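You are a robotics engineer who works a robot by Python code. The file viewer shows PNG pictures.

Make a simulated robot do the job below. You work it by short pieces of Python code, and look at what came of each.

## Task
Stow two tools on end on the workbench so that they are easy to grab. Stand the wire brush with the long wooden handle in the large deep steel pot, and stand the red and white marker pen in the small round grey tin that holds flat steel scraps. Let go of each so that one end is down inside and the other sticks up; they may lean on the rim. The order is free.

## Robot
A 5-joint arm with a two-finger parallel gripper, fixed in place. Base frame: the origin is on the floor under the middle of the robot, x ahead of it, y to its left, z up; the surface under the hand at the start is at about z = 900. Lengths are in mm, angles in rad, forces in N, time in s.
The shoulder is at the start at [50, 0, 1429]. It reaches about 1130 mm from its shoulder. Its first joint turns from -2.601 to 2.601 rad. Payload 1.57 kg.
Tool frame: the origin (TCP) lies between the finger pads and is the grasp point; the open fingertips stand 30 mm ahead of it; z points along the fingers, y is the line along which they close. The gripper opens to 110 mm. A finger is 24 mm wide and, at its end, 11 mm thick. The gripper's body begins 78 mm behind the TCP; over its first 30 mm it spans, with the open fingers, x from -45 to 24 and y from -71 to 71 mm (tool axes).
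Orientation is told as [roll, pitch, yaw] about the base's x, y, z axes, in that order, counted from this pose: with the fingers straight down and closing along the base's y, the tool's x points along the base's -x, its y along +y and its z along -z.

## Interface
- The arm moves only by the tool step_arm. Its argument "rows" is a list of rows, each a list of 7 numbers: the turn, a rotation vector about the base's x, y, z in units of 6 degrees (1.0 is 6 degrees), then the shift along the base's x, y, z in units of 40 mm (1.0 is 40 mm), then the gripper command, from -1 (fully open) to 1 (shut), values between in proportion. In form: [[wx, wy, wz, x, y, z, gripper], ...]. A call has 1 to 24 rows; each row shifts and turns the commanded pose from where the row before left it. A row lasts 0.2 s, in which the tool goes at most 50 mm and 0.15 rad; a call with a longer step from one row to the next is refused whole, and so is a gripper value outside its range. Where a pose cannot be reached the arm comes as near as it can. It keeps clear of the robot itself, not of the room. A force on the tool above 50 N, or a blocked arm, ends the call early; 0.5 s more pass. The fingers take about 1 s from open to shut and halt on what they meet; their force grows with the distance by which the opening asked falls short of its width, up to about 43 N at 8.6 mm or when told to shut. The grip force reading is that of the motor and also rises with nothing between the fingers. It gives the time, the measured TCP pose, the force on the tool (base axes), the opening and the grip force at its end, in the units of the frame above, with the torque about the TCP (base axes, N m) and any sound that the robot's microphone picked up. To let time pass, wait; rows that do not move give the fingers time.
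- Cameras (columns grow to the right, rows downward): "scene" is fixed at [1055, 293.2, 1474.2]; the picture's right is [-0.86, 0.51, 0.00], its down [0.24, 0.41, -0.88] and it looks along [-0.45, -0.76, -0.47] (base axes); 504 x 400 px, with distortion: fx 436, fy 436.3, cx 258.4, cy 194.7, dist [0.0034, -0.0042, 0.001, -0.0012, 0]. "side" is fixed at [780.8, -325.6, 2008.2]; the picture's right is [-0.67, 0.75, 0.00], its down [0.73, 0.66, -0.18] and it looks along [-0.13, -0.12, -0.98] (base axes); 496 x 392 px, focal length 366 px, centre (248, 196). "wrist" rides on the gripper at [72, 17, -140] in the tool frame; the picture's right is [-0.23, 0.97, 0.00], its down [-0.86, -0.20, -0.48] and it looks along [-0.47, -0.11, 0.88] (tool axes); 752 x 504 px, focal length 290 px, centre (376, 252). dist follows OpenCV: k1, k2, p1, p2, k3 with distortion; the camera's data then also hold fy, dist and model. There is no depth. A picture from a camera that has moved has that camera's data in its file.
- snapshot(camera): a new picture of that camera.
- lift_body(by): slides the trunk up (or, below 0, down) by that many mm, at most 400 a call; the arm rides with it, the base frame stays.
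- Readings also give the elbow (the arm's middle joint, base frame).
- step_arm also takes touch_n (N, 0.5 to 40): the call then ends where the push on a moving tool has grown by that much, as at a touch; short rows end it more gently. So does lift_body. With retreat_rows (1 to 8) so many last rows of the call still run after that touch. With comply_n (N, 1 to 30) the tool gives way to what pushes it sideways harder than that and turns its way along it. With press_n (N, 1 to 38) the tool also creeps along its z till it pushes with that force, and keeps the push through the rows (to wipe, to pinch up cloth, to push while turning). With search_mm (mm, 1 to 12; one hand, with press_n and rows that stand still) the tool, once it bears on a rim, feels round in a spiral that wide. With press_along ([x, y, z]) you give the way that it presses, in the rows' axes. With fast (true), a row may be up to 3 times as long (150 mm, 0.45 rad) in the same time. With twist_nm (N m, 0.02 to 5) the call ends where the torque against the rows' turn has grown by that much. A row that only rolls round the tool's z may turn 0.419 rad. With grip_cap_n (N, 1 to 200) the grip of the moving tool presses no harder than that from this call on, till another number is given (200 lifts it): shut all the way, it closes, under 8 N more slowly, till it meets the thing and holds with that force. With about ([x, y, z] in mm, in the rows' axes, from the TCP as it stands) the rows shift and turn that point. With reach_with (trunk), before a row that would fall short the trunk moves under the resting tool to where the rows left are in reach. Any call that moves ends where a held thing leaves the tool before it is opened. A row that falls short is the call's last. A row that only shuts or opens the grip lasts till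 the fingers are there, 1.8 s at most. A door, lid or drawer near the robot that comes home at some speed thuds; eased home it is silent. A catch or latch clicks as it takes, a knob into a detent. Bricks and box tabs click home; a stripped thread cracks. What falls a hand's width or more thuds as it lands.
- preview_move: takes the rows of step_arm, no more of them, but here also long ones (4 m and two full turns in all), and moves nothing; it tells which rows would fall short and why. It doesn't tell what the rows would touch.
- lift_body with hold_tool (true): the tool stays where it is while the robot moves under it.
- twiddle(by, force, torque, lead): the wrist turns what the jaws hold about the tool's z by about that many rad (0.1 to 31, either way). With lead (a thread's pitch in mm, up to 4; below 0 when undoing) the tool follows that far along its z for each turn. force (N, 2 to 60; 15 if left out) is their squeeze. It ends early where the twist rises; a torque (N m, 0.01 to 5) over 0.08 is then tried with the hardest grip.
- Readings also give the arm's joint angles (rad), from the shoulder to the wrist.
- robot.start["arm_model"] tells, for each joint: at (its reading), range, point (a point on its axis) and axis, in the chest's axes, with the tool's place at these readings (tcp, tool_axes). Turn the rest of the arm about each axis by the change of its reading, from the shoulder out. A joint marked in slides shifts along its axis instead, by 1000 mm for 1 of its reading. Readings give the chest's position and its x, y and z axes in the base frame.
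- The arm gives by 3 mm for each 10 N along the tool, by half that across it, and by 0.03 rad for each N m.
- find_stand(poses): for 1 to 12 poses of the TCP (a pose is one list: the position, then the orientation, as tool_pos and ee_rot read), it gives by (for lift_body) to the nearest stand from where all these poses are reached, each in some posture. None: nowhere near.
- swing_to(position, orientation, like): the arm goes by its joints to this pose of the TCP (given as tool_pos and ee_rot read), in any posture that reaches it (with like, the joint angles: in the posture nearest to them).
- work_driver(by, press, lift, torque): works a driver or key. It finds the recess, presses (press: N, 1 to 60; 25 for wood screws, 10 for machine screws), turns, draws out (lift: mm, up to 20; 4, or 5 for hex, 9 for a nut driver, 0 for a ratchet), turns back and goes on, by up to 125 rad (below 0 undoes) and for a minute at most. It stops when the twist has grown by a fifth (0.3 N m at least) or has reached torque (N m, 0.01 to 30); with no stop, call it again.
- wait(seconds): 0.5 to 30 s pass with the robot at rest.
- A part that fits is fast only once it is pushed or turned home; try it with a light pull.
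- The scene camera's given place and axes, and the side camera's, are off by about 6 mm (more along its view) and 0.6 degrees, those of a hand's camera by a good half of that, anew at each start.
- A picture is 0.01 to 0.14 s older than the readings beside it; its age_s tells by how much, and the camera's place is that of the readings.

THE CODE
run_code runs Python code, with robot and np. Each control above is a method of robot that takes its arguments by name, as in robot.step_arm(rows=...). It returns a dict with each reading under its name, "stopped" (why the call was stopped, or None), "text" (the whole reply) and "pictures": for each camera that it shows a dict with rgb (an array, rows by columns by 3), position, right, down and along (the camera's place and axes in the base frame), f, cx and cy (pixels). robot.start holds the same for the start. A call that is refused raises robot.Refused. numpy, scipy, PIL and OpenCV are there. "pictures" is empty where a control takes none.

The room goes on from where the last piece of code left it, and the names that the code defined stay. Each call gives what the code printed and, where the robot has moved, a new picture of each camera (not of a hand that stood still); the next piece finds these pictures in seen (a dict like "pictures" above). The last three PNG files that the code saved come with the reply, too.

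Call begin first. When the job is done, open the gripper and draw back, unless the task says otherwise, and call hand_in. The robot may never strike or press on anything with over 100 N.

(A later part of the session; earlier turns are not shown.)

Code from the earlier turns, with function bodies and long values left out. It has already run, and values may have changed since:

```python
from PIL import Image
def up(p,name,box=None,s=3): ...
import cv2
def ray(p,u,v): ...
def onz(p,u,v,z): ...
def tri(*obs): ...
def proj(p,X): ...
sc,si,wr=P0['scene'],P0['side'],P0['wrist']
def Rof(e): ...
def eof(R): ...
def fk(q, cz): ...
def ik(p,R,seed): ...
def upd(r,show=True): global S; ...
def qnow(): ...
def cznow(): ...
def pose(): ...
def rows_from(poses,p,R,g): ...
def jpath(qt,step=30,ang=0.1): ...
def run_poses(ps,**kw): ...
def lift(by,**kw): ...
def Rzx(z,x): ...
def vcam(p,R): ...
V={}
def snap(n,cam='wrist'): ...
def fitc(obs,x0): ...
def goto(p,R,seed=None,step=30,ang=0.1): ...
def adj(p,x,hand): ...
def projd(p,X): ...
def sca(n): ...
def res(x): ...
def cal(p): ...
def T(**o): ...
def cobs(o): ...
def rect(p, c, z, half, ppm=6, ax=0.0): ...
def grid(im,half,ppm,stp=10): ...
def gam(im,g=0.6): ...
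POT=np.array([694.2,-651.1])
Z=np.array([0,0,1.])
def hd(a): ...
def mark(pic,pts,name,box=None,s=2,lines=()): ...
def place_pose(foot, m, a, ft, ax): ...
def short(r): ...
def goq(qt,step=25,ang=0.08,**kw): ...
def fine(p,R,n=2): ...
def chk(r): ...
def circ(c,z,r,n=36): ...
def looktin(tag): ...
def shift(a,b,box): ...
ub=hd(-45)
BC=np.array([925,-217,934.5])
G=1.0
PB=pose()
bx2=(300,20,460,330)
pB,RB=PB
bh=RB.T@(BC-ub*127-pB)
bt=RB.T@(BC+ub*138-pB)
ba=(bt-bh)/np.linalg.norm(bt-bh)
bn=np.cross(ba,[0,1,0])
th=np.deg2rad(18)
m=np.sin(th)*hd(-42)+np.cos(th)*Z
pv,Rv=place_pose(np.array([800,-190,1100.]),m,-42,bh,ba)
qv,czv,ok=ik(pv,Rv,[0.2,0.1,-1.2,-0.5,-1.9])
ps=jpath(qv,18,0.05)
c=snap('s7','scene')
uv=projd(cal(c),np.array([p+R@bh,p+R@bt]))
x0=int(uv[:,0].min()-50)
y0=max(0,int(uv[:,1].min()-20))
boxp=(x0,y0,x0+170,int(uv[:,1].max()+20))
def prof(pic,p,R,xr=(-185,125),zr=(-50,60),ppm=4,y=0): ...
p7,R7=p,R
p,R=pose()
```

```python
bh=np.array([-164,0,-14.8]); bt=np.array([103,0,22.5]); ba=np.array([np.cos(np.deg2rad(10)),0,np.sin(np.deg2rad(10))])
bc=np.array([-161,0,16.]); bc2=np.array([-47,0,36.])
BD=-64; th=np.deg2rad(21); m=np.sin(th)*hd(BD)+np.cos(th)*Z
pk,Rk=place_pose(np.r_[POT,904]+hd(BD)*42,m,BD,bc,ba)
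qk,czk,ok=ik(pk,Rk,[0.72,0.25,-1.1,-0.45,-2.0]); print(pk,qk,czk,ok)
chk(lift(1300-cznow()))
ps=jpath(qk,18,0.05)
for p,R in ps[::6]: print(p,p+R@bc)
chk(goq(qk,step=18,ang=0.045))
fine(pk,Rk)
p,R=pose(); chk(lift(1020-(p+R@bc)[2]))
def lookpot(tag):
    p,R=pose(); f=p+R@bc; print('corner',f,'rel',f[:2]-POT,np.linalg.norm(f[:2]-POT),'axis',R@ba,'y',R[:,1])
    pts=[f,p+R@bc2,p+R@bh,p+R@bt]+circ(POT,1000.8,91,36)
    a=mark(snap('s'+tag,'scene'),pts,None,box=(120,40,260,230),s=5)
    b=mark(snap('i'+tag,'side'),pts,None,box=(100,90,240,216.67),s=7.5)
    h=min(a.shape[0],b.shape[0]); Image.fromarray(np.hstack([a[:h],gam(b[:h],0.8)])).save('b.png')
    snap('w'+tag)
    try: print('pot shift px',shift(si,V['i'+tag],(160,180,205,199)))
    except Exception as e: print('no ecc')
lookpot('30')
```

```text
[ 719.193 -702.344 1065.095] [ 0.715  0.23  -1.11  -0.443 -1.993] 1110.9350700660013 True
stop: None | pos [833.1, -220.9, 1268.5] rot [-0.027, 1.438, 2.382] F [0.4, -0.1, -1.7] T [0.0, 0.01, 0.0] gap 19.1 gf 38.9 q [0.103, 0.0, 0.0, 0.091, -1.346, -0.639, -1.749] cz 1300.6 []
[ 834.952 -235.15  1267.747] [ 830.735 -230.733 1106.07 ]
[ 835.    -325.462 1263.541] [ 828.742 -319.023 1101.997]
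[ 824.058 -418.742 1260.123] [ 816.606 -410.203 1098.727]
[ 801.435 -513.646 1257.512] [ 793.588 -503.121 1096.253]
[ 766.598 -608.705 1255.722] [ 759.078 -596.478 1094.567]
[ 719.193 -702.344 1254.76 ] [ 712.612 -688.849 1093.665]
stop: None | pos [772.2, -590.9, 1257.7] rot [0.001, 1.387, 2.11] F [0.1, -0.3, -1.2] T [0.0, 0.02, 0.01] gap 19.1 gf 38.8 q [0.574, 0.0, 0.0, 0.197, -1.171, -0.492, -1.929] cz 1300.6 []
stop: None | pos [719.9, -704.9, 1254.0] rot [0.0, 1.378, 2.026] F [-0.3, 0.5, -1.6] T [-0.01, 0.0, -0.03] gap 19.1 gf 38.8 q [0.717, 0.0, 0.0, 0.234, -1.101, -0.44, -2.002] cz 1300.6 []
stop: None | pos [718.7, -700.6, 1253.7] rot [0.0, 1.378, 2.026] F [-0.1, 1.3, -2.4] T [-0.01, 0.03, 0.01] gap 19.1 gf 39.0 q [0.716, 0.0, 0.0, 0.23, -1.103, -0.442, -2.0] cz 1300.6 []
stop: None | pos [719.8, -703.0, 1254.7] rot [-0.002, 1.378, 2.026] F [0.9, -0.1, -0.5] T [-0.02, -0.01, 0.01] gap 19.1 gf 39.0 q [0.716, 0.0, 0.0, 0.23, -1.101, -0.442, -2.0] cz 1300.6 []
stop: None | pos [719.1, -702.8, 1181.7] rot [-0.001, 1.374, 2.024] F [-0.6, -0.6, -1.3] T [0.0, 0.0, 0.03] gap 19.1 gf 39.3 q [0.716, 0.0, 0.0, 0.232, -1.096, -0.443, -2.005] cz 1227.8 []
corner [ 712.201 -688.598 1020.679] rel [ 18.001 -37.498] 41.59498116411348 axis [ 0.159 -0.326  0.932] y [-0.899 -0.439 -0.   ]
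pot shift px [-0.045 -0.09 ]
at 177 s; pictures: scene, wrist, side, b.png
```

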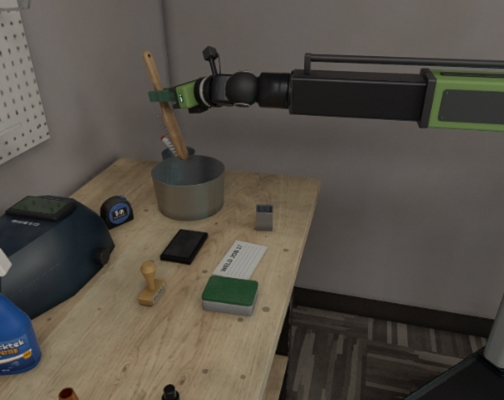

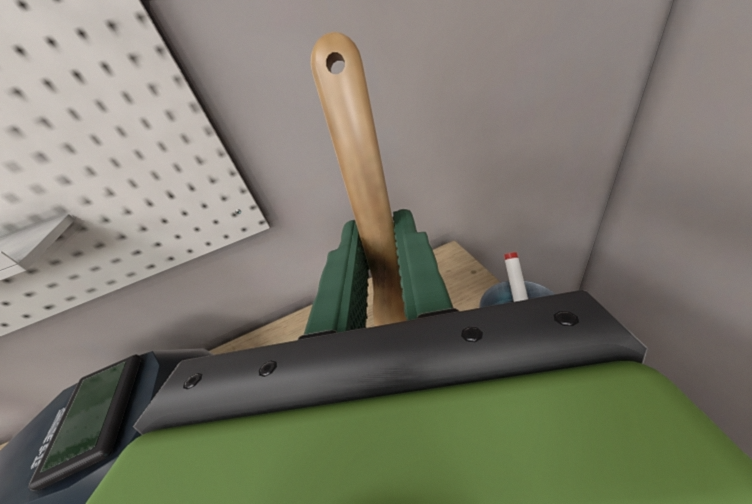

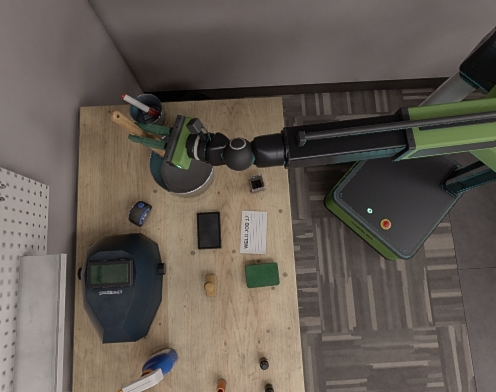

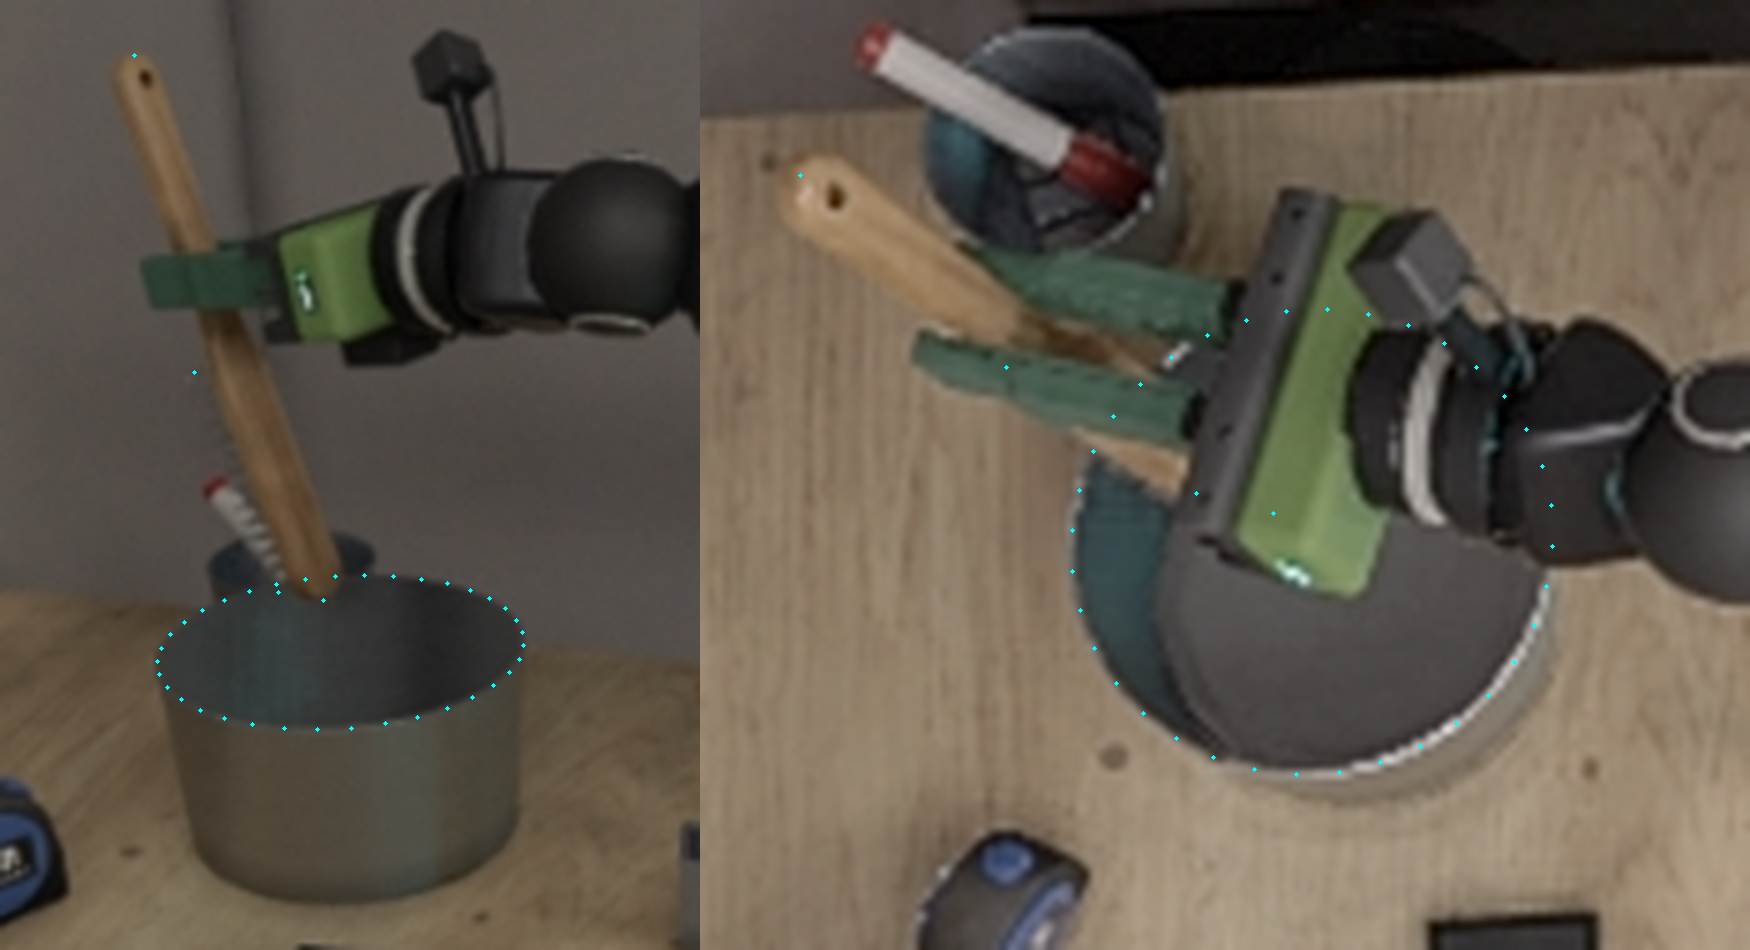

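```python
p,R=pose(); r=lift(925-(p+R@bc)[2],touch_n=4)
if not r['stopped']:
    p,R=pose(); r=lift(896-(p+R@bc)[2],touch_n=3)
r=upd(robot.wait(seconds=1.5)); print(r['mean force'])
lookpot('31')
Image.fromarray(np.hstack([mark(V[n],[],None,box=bx2,s=3) for n in('b4','w31')])).save('a.png')
```

```text
stop: None | pos [720.3, -703.5, 1085.9] rot [-0.002, 1.373, 2.024] F [-0.8, -0.1, -0.7] T [-0.01, -0.01, 0.0] gap 18.7 gf 38.8 q [0.716, 0.0, 0.0, 0.232, -1.093, -0.443, -2.007] cz 1133.5 []
stop: the force on the tool changed by as much as was asked; the commanded pose is now the measured one | pos [719.9, -702.8, 1069.9] rot [-0.003, 1.374, 2.024] F [-0.6, -0.2, 1.5] T [0.03, 0.01, 0.03] gap 18.7 gf 39.0 q [0.716, 0.0, 0.0, 0.232, -1.094, -0.442, -2.007] cz 1117.5 []
stop: None | pos [719.9, -702.7, 1069.9] rot [-0.003, 1.374, 2.024] F [0.5, -0.6, 0.2] T [-0.01, -0.01, 0.0] gap 18.7 gf 39.2 q [0.716, 0.0, 0.0, 0.232, -1.094, -0.443, -2.007] cz 1117.6 []
[0.28, -0.58, 0.58]
corner [ 713.03  -688.484  908.879] rel [ 18.83  -37.384] 41.8583855047636 axis [ 0.159 -0.326  0.932] y [-0.898 -0.44  -0.001]
pot shift px [-0.054 -0.09 ]
at 187 s; pictures: scene, wrist, side, b.png, a.png
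```

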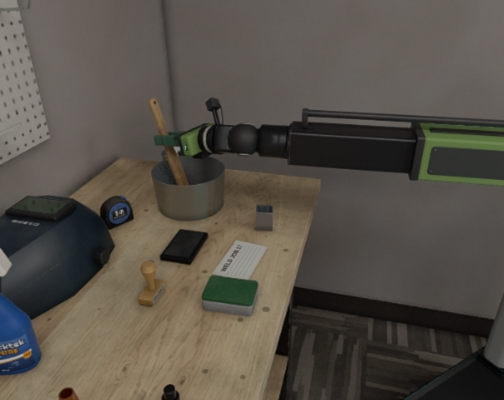

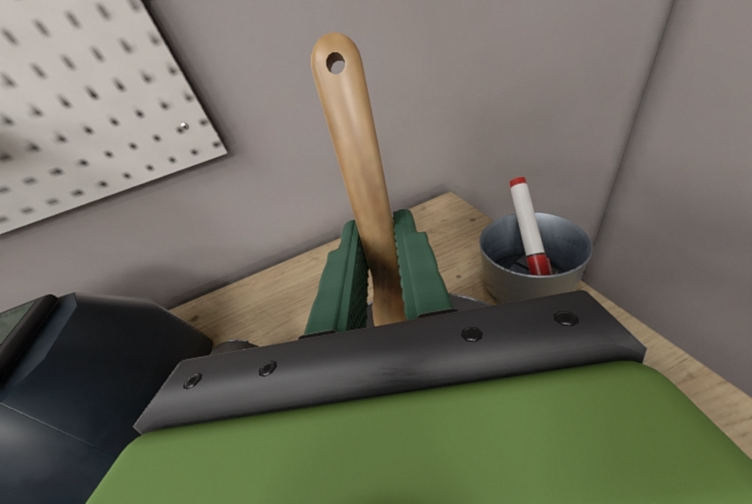

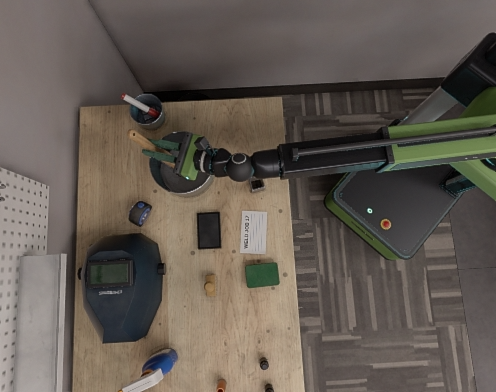

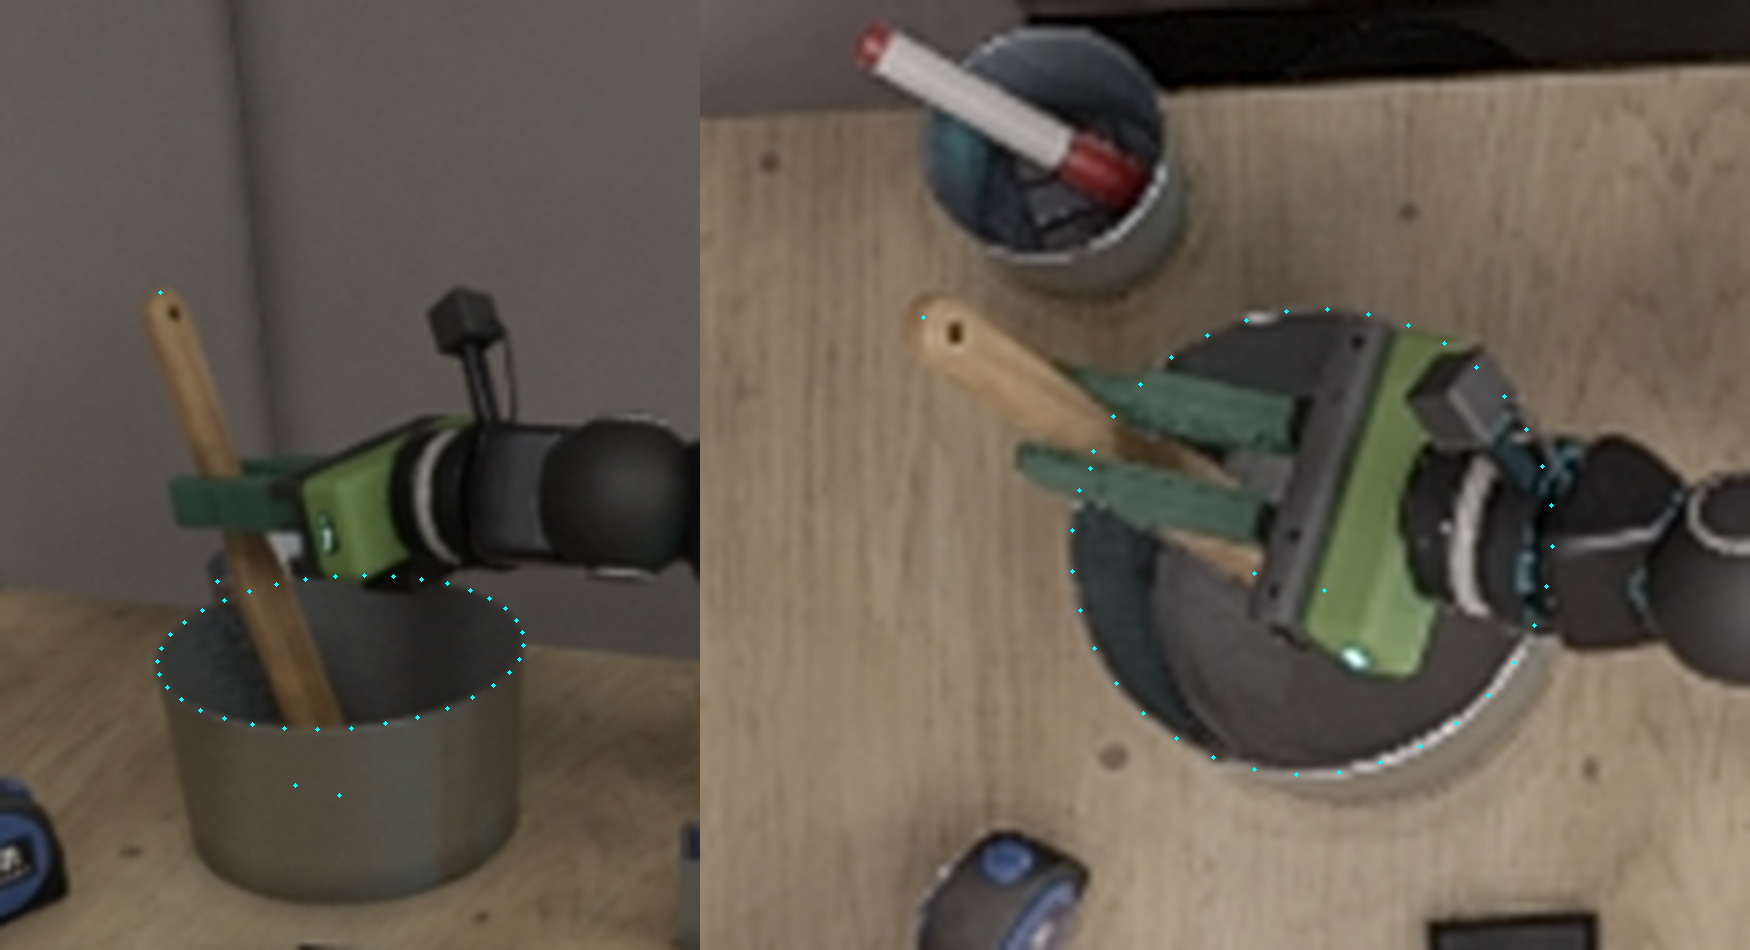

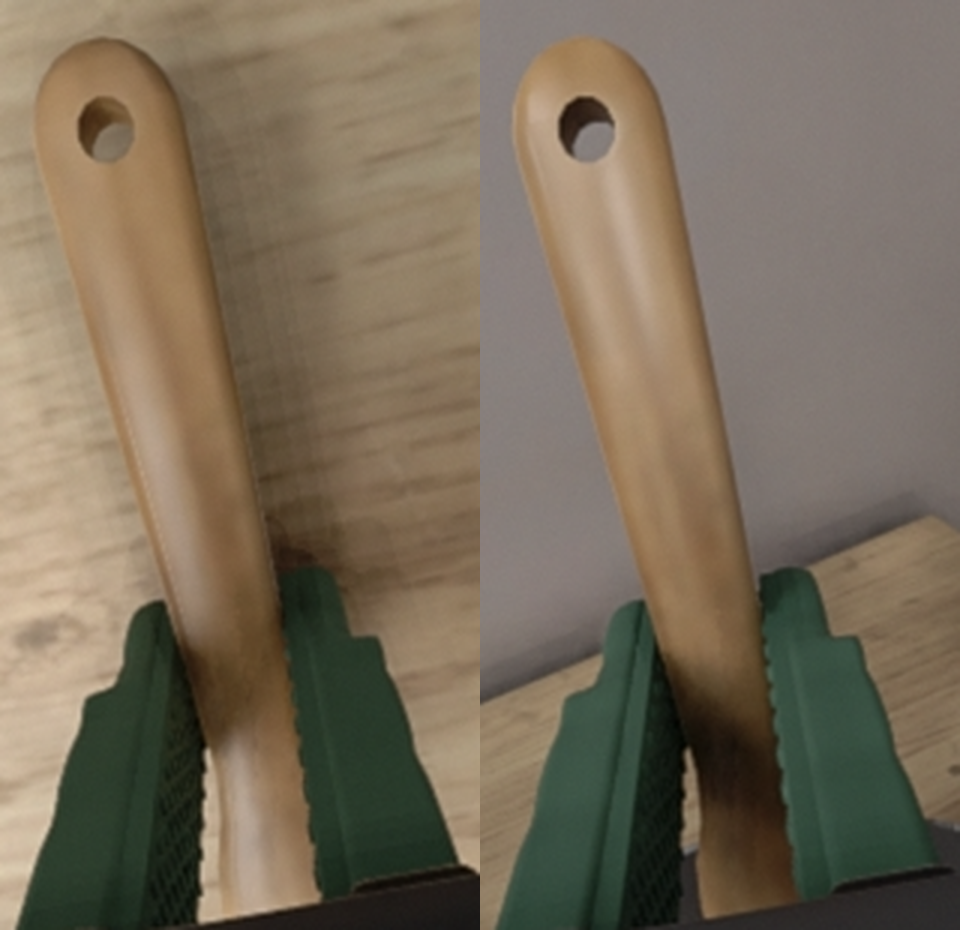

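```python
lift(2.5)
def mf(t=1.0):
    r=upd(robot.wait(seconds=t),show=False); return np.array(r['mean force'])
f0=mf(2); print('free',f0)
for i in range(7):
    d=hd(BD)*2.0
    r=upd(robot.step_arm(rows=[[0,0,0,float(d[0]/80),float(d[1]/80),0,G]]*2),show=False); chk(r)
    f=mf(1.5)-f0; p,R=pose(); c=p+R@bc
    sh=shift(si,snap('tmp','side'),(160,180,205,199))
    print(i,'rho',round(float((c[:2]-POT)@hd(BD)[:2]),1),'lat',round(float((c[:2]-POT)@hd(BD+90)[:2]),1),'z',round(c[2],1),'push',round(float(-f@hd(BD)),2),f,sh,short(r))
    if -f@hd(BD)>0.55 or np.linalg.norm(sh-[-0.05,-0.09])>0.15: break
lookpot('32')
```

```text
stop: None | pos [719.3, -702.2, 1073.1] rot [-0.005, 1.374, 2.023] F [-0.7, 1.0, -1.9] T [-0.04, 0.0, 0.0] gap 18.7 gf 39.4 q [0.716, 0.0, 0.0, 0.232, -1.094, -0.443, -2.007] cz 1119.6 []
free [ 0.05 -0.01 -1.13]
0 rho 42.7 lat -0.3 z 911.5 push -0.14 [ 0.26 -0.03 -0.31] [-0.033 -0.1  ] []
1 rho 44.2 lat 0.2 z 911.4 push -0.07 [ 0.08 -0.04  0.01] [-0.034 -0.12 ] []
2 rho 45.8 lat -0.5 z 912.2 push -0.15 [ 0.23 -0.06 -0.01] [-0.026 -0.122] []
3 rho 48.0 lat -1.0 z 911.2 push -0.04 [-0.01 -0.05 -0.08] [-0.022 -0.098] []
4 rho 51.0 lat 1.1 z 912.2 push 0.14 [ 0.17  0.24 -0.11] [-0.028 -0.123] []
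5 rho 52.4 lat -1.6 z 911.9 push 0.28 [-0.19  0.22 -0.1 ] [-0.032 -0.109] []
6 rho 54.0 lat -0.6 z 912.1 push 0.26 [-0.14  0.22  0.3 ] [-0.03  -0.095] []
corner [ 717.305 -699.926  912.144] rel [ 23.105 -48.826] 54.016823605098956 axis [ 0.161 -0.329  0.93 ] y [-0.898 -0.44  -0.   ]
pot shift px [-0.051 -0.1  ]
at 205 s; pictures: scene, wrist, side, b.png
```

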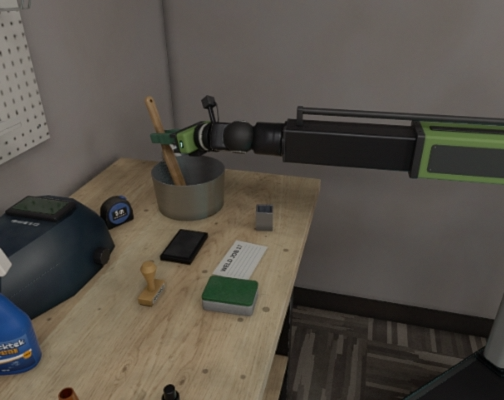

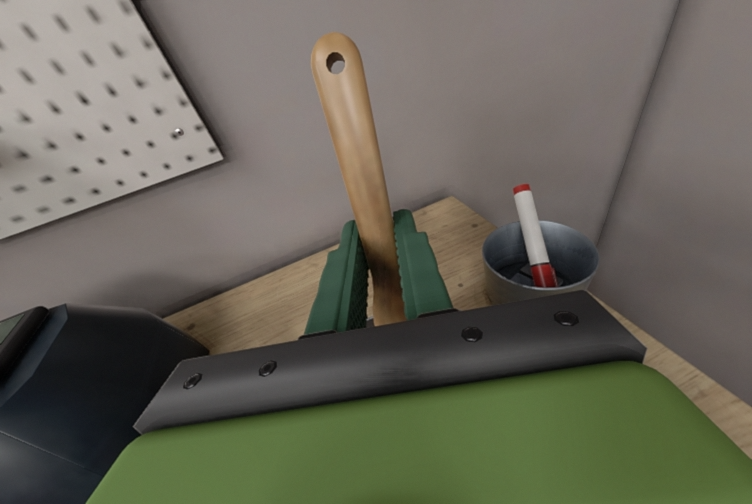

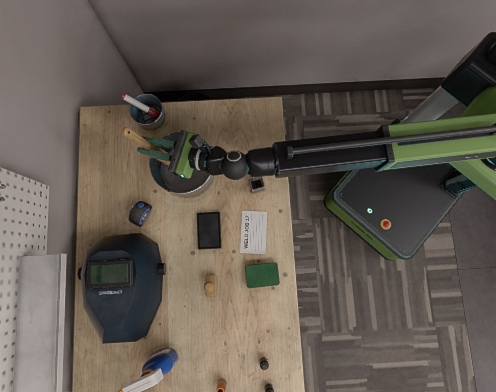

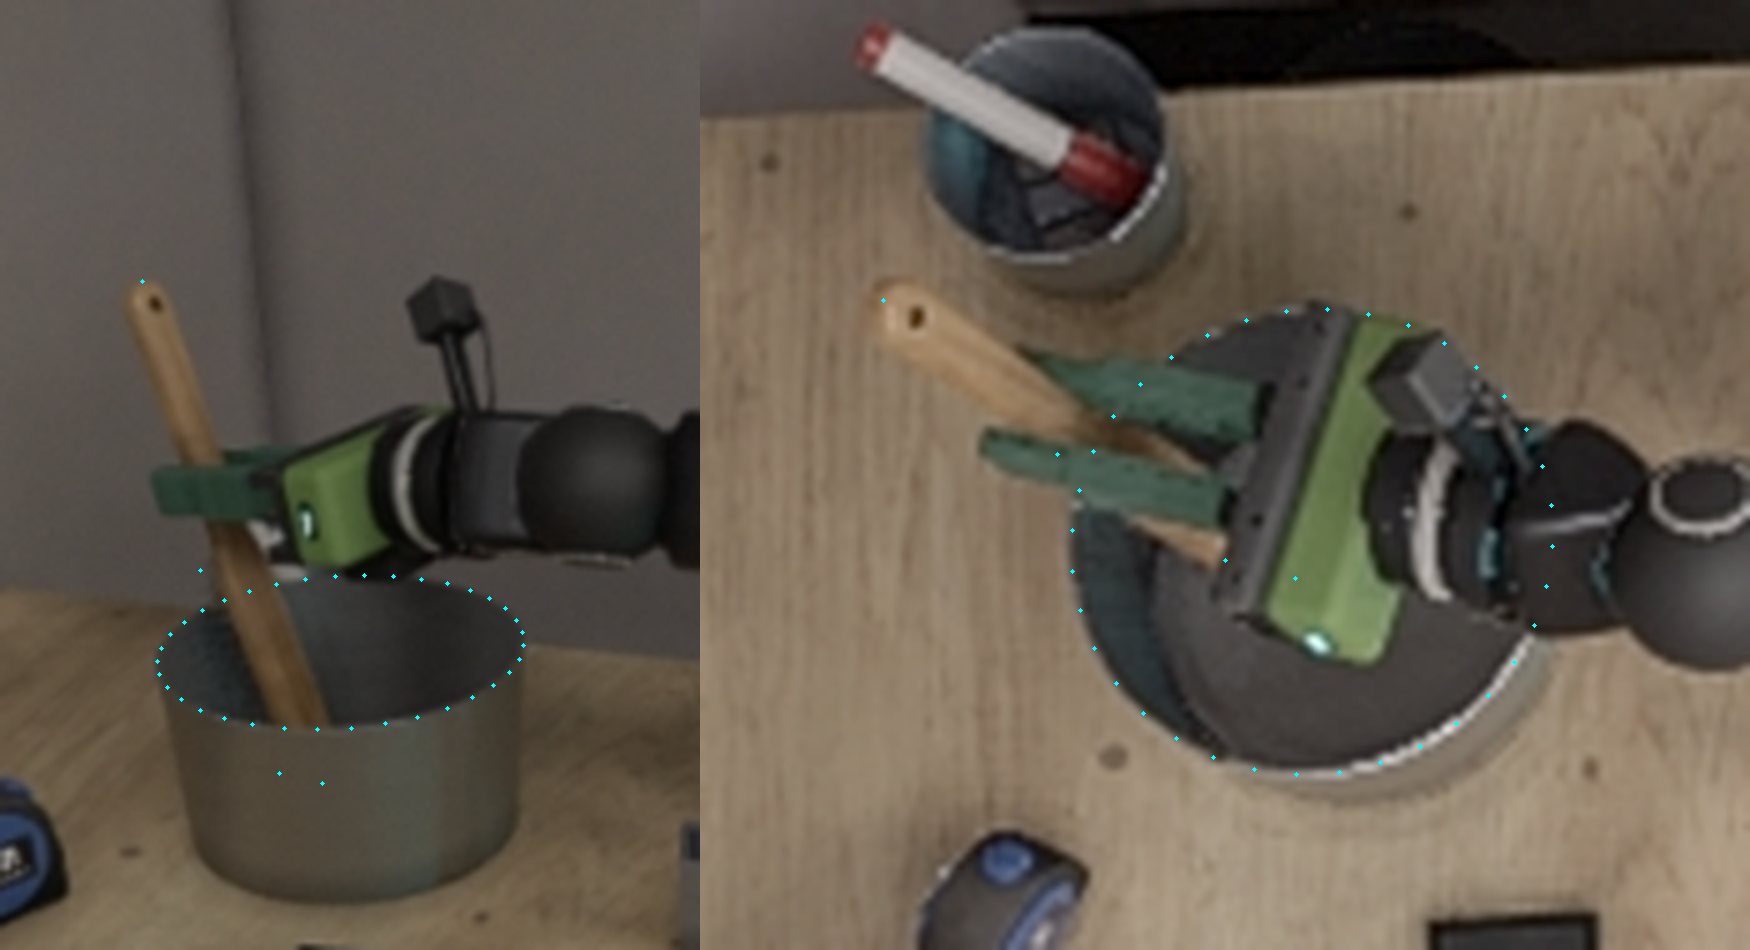

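```python
for i in range(4):
    d=hd(BD)*1.5
    r=upd(robot.step_arm(rows=[[0,0,0,float(d[0]/80),float(d[1]/80),0,G]]*2),show=False); chk(r)
    f=mf(2.5)-f0; p,R=pose(); c=p+R@bc
    sh=shift(si,snap('tmp','side'),(160,180,205,199))
    print(i,'rho',round(float((c[:2]-POT)@hd(BD)[:2]),1),'lat',round(float((c[:2]-POT)@hd(BD+90)[:2]),1),'z',round(c[2],1),'push',round(float(-f@hd(BD)),2),f,sh,short(r))
    if -f@hd(BD)>0.55 or np.linalg.norm(sh-[-0.03,-0.1])>0.15: break
lookpot('33')
Image.fromarray(np.hstack([mark(V[n],[],None,box=bx2,s=3) for n in('b4','w33')])).save('a.png')
```

```text
0 rho 56.3 lat -0.9 z 911.1 push 1.68 [-0.55  1.6   0.54] [-0.716 -0.229] []
corner [ 718.107 -702.085  911.094] rel [ 23.907 -50.985] 56.31208199342645 axis [ 0.162 -0.332  0.929] y [-0.898 -0.441 -0.   ]
pot shift px [-0.687 -0.247]
at 208 s; pictures: scene, wrist, side, b.png, a.png
```

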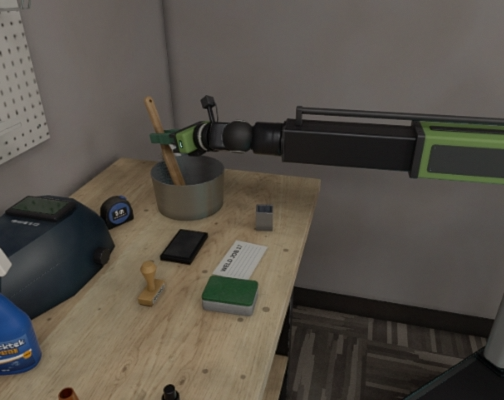

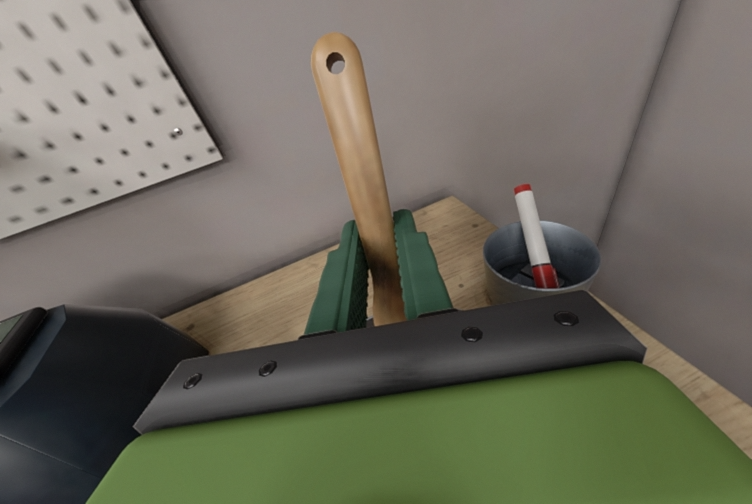

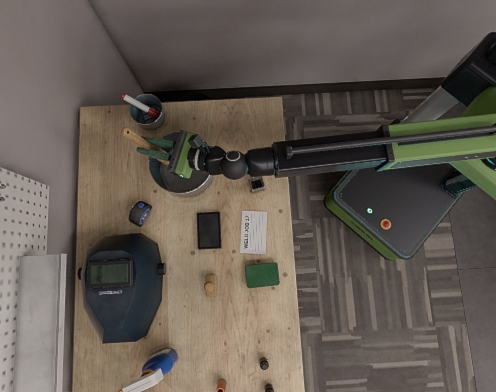

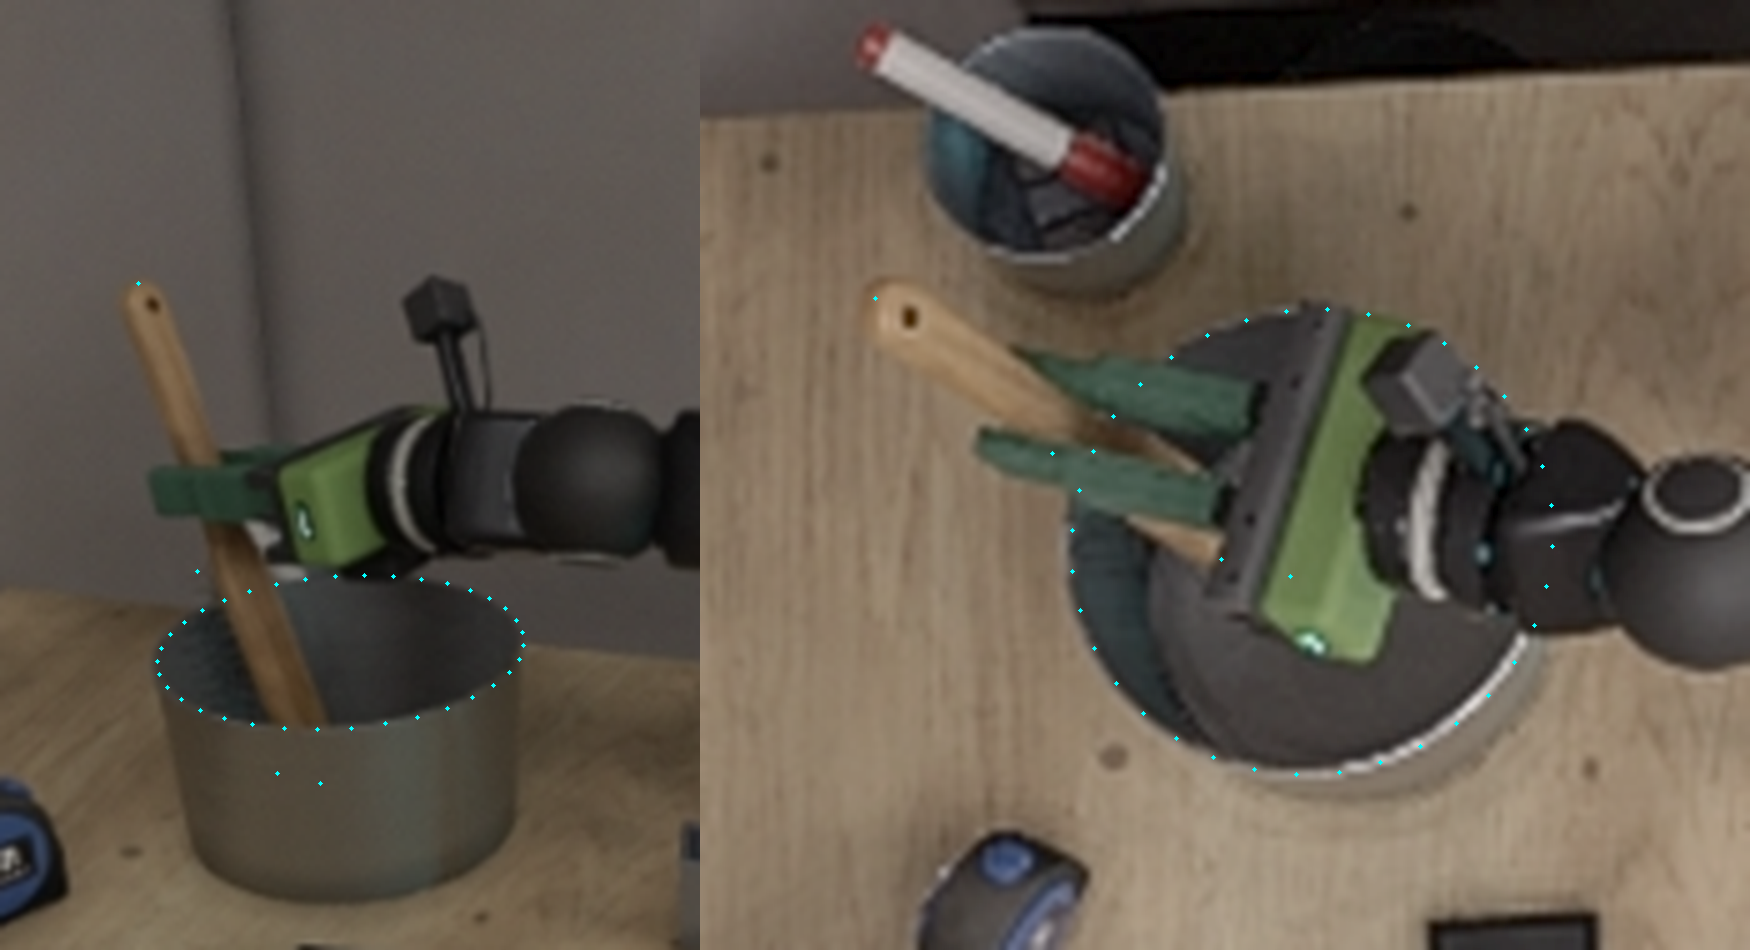

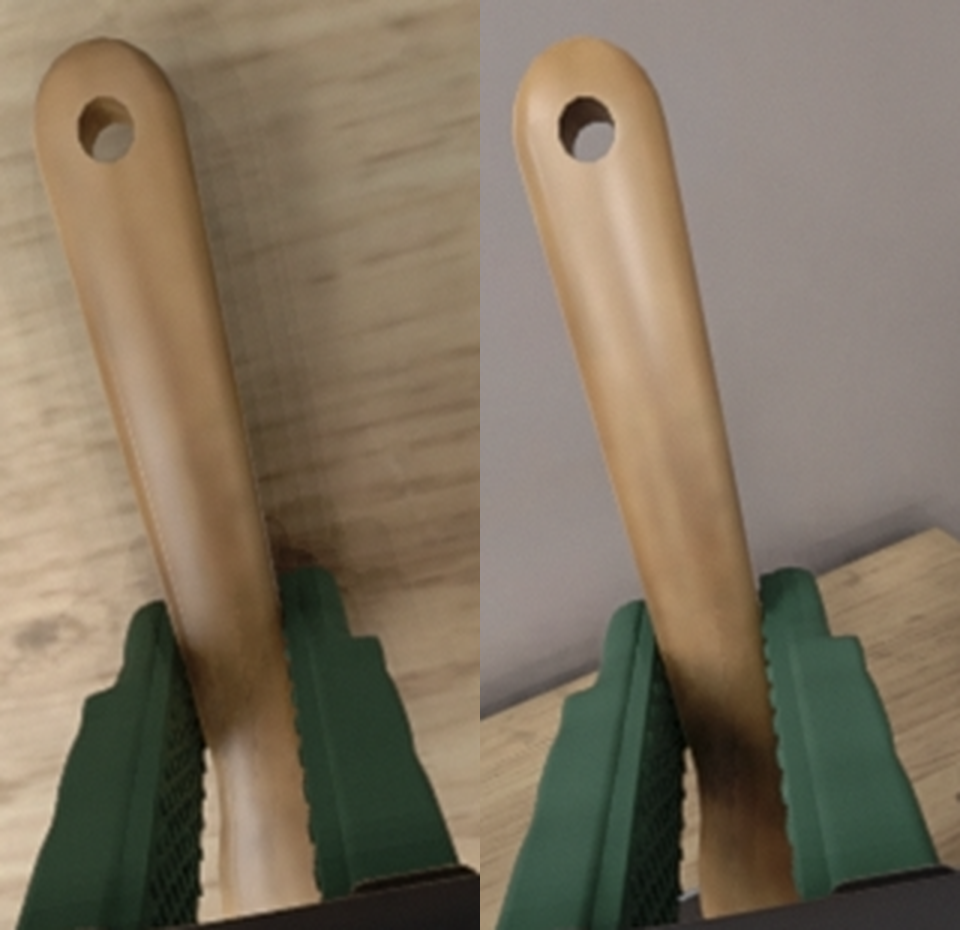

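```python
d=-hd(BD)*2.0
chk(upd(robot.step_arm(rows=[[0,0,0,float(d[0]/80),float(d[1]/80),0,G]]*2)))
print(mf(1.5)-f0)
r=lift(-5,touch_n=2.0)
print('load on brush',mf(2)-f0)
lookpot('34')
```

```text
stop: None | pos [724.2, -714.5, 1073.1] rot [-0.002, 1.371, 2.021] F [0.2, 0.6, -1.8] T [0.03, 0.01, -0.01] gap 18.7 gf 39.2 q [0.724, 0.0, 0.0, 0.243, -1.086, -0.436, -2.016] cz 1119.6 []
[-0.06 -0.19 -0.08]
stop: the force on the tool changed by as much as was asked; the commanded pose is now the measured one | pos [725.5, -714.6, 1068.8] rot [-0.002, 1.379, 2.024] F [-0.2, -0.5, 8.1] T [0.07, -0.01, -0.01] gap 18.7 gf 39.2 q [0.724, 0.0, 0.0, 0.243, -1.096, -0.433, -2.007] cz 1114.4 []
load on brush [ 0.53 -0.71  8.36]
corner [ 719.013 -701.242  907.702] rel [ 24.813 -50.142] 55.94546576660181 axis [ 0.157 -0.322  0.934] y [-0.898 -0.44   0.   ]
pot shift px [-0.696 -0.229]
at 213 s; pictures: scene, wrist, side, b.png
```

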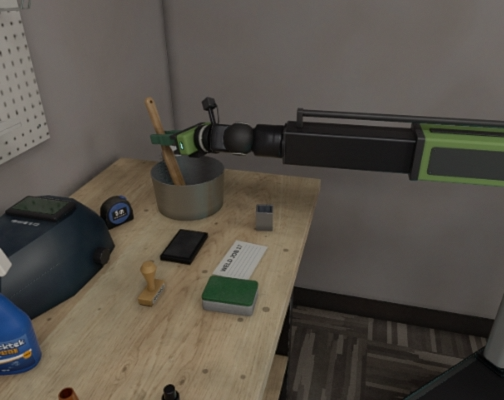

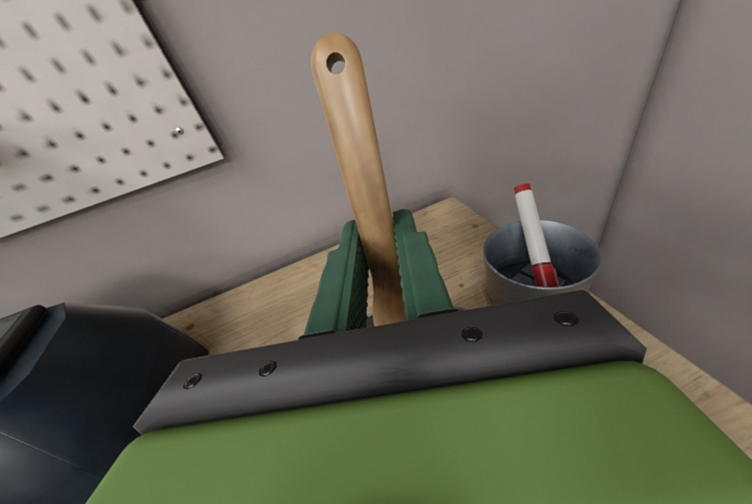

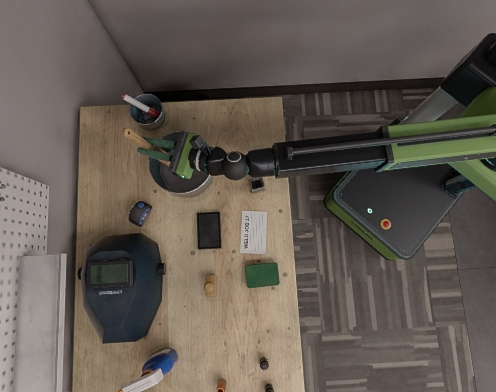

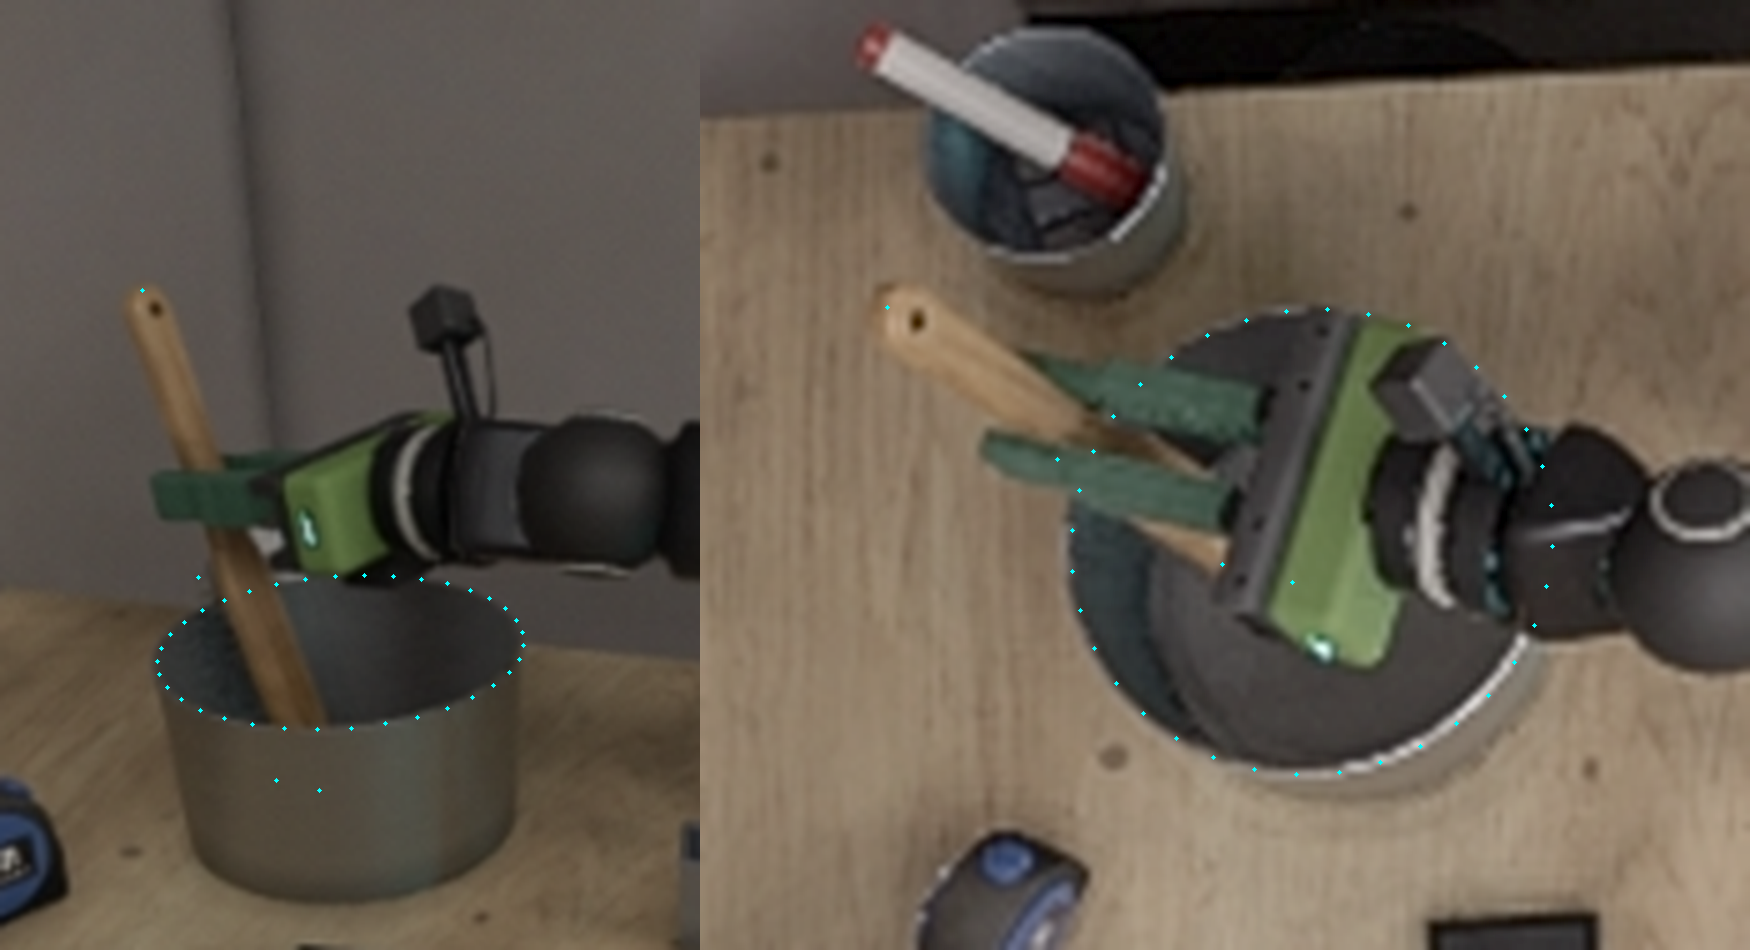

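```python
for i in range(4):
    f=mf(1)-f0; print('load',f)
    if f[2]<3.0: break
    lift(1.0)
rows=[[0,0,0,0,0,0,float(g)] for g in (0.78,0.78,0.72,0.72,0.66,0.66,0.60,0.60,0.60,0.54,0.54,0.54)]
G=0.54
upd(robot.step_arm(rows=rows))
upd(robot.wait(seconds=1.5)); snap('w35a')
rows=[[0,0,0,0,0,0,float(g)] for g in (0.46,0.46,0.38,0.38,0.3,0.3,0.2,0.2,0.1,0.1)]
G=0.1
upd(robot.step_arm(rows=rows))
upd(robot.wait(seconds=2))
lookpot('35')
Image.fromarray(np.hstack([mark(V[n],[],None,box=(290,20,470,330),s=3) for n in('w34','w35a','w35')])).save('a.png')
```

```text
load [ 0.27 -0.88  7.91]
stop: None | pos [724.7, -714.7, 1069.8] rot [-0.002, 1.373, 2.026] F [0.6, 1.1, -1.5] T [-0.04, 0.01, 0.0] gap 18.8 gf 39.0 q [0.724, 0.0, 0.0, 0.243, -1.087, -0.436, -2.016] cz 1116.9 []
load [-0.05 -0.18 -0.13]
stop: None | pos [724.5, -715.2, 1070.0] rot [-0.002, 1.373, 2.025] F [0.5, -0.3, 0.0] T [0.01, -0.02, 0.02] gap 26.0 gf 0.0 q [0.724, 0.0, 0.0, 0.243, -1.087, -0.435, -2.014] cz 1117.0 []
stop: None | pos [724.5, -715.1, 1070.0] rot [-0.002, 1.373, 2.025] F [-0.2, 0.3, 0.6] T [0.01, -0.01, -0.05] gap 26.0 gf 0.1 q [0.724, 0.0, 0.0, 0.243, -1.087, -0.435, -2.014] cz 1117.0 []
stop: None | pos [725.2, -714.9, 1069.6] rot [-0.008, 1.372, 2.019] F [0.3, 1.0, -0.1] T [-0.01, 0.0, 0.03] gap 49.8 gf 0.1 q [0.724, 0.0, 0.0, 0.244, -1.086, -0.436, -2.016] cz 1117.0 []
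stop: None | pos [725.2, -714.9, 1069.6] rot [-0.008, 1.372, 2.019] F [-0.3, -0.4, -0.5] T [0.0, -0.01, -0.02] gap 49.8 gf 0.0 q [0.724, 0.0, 0.0, 0.244, -1.086, -0.436, -2.016] cz 1117.0 []
corner [ 718.334 -700.324  908.611] rel [ 24.134 -49.224] 54.82221396472485 axis [ 0.159 -0.328  0.931] y [-0.898 -0.44  -0.002]
pot shift px [-0.688 -0.238]
at 224 s; pictures: scene, wrist, side, b.png, a.png
```

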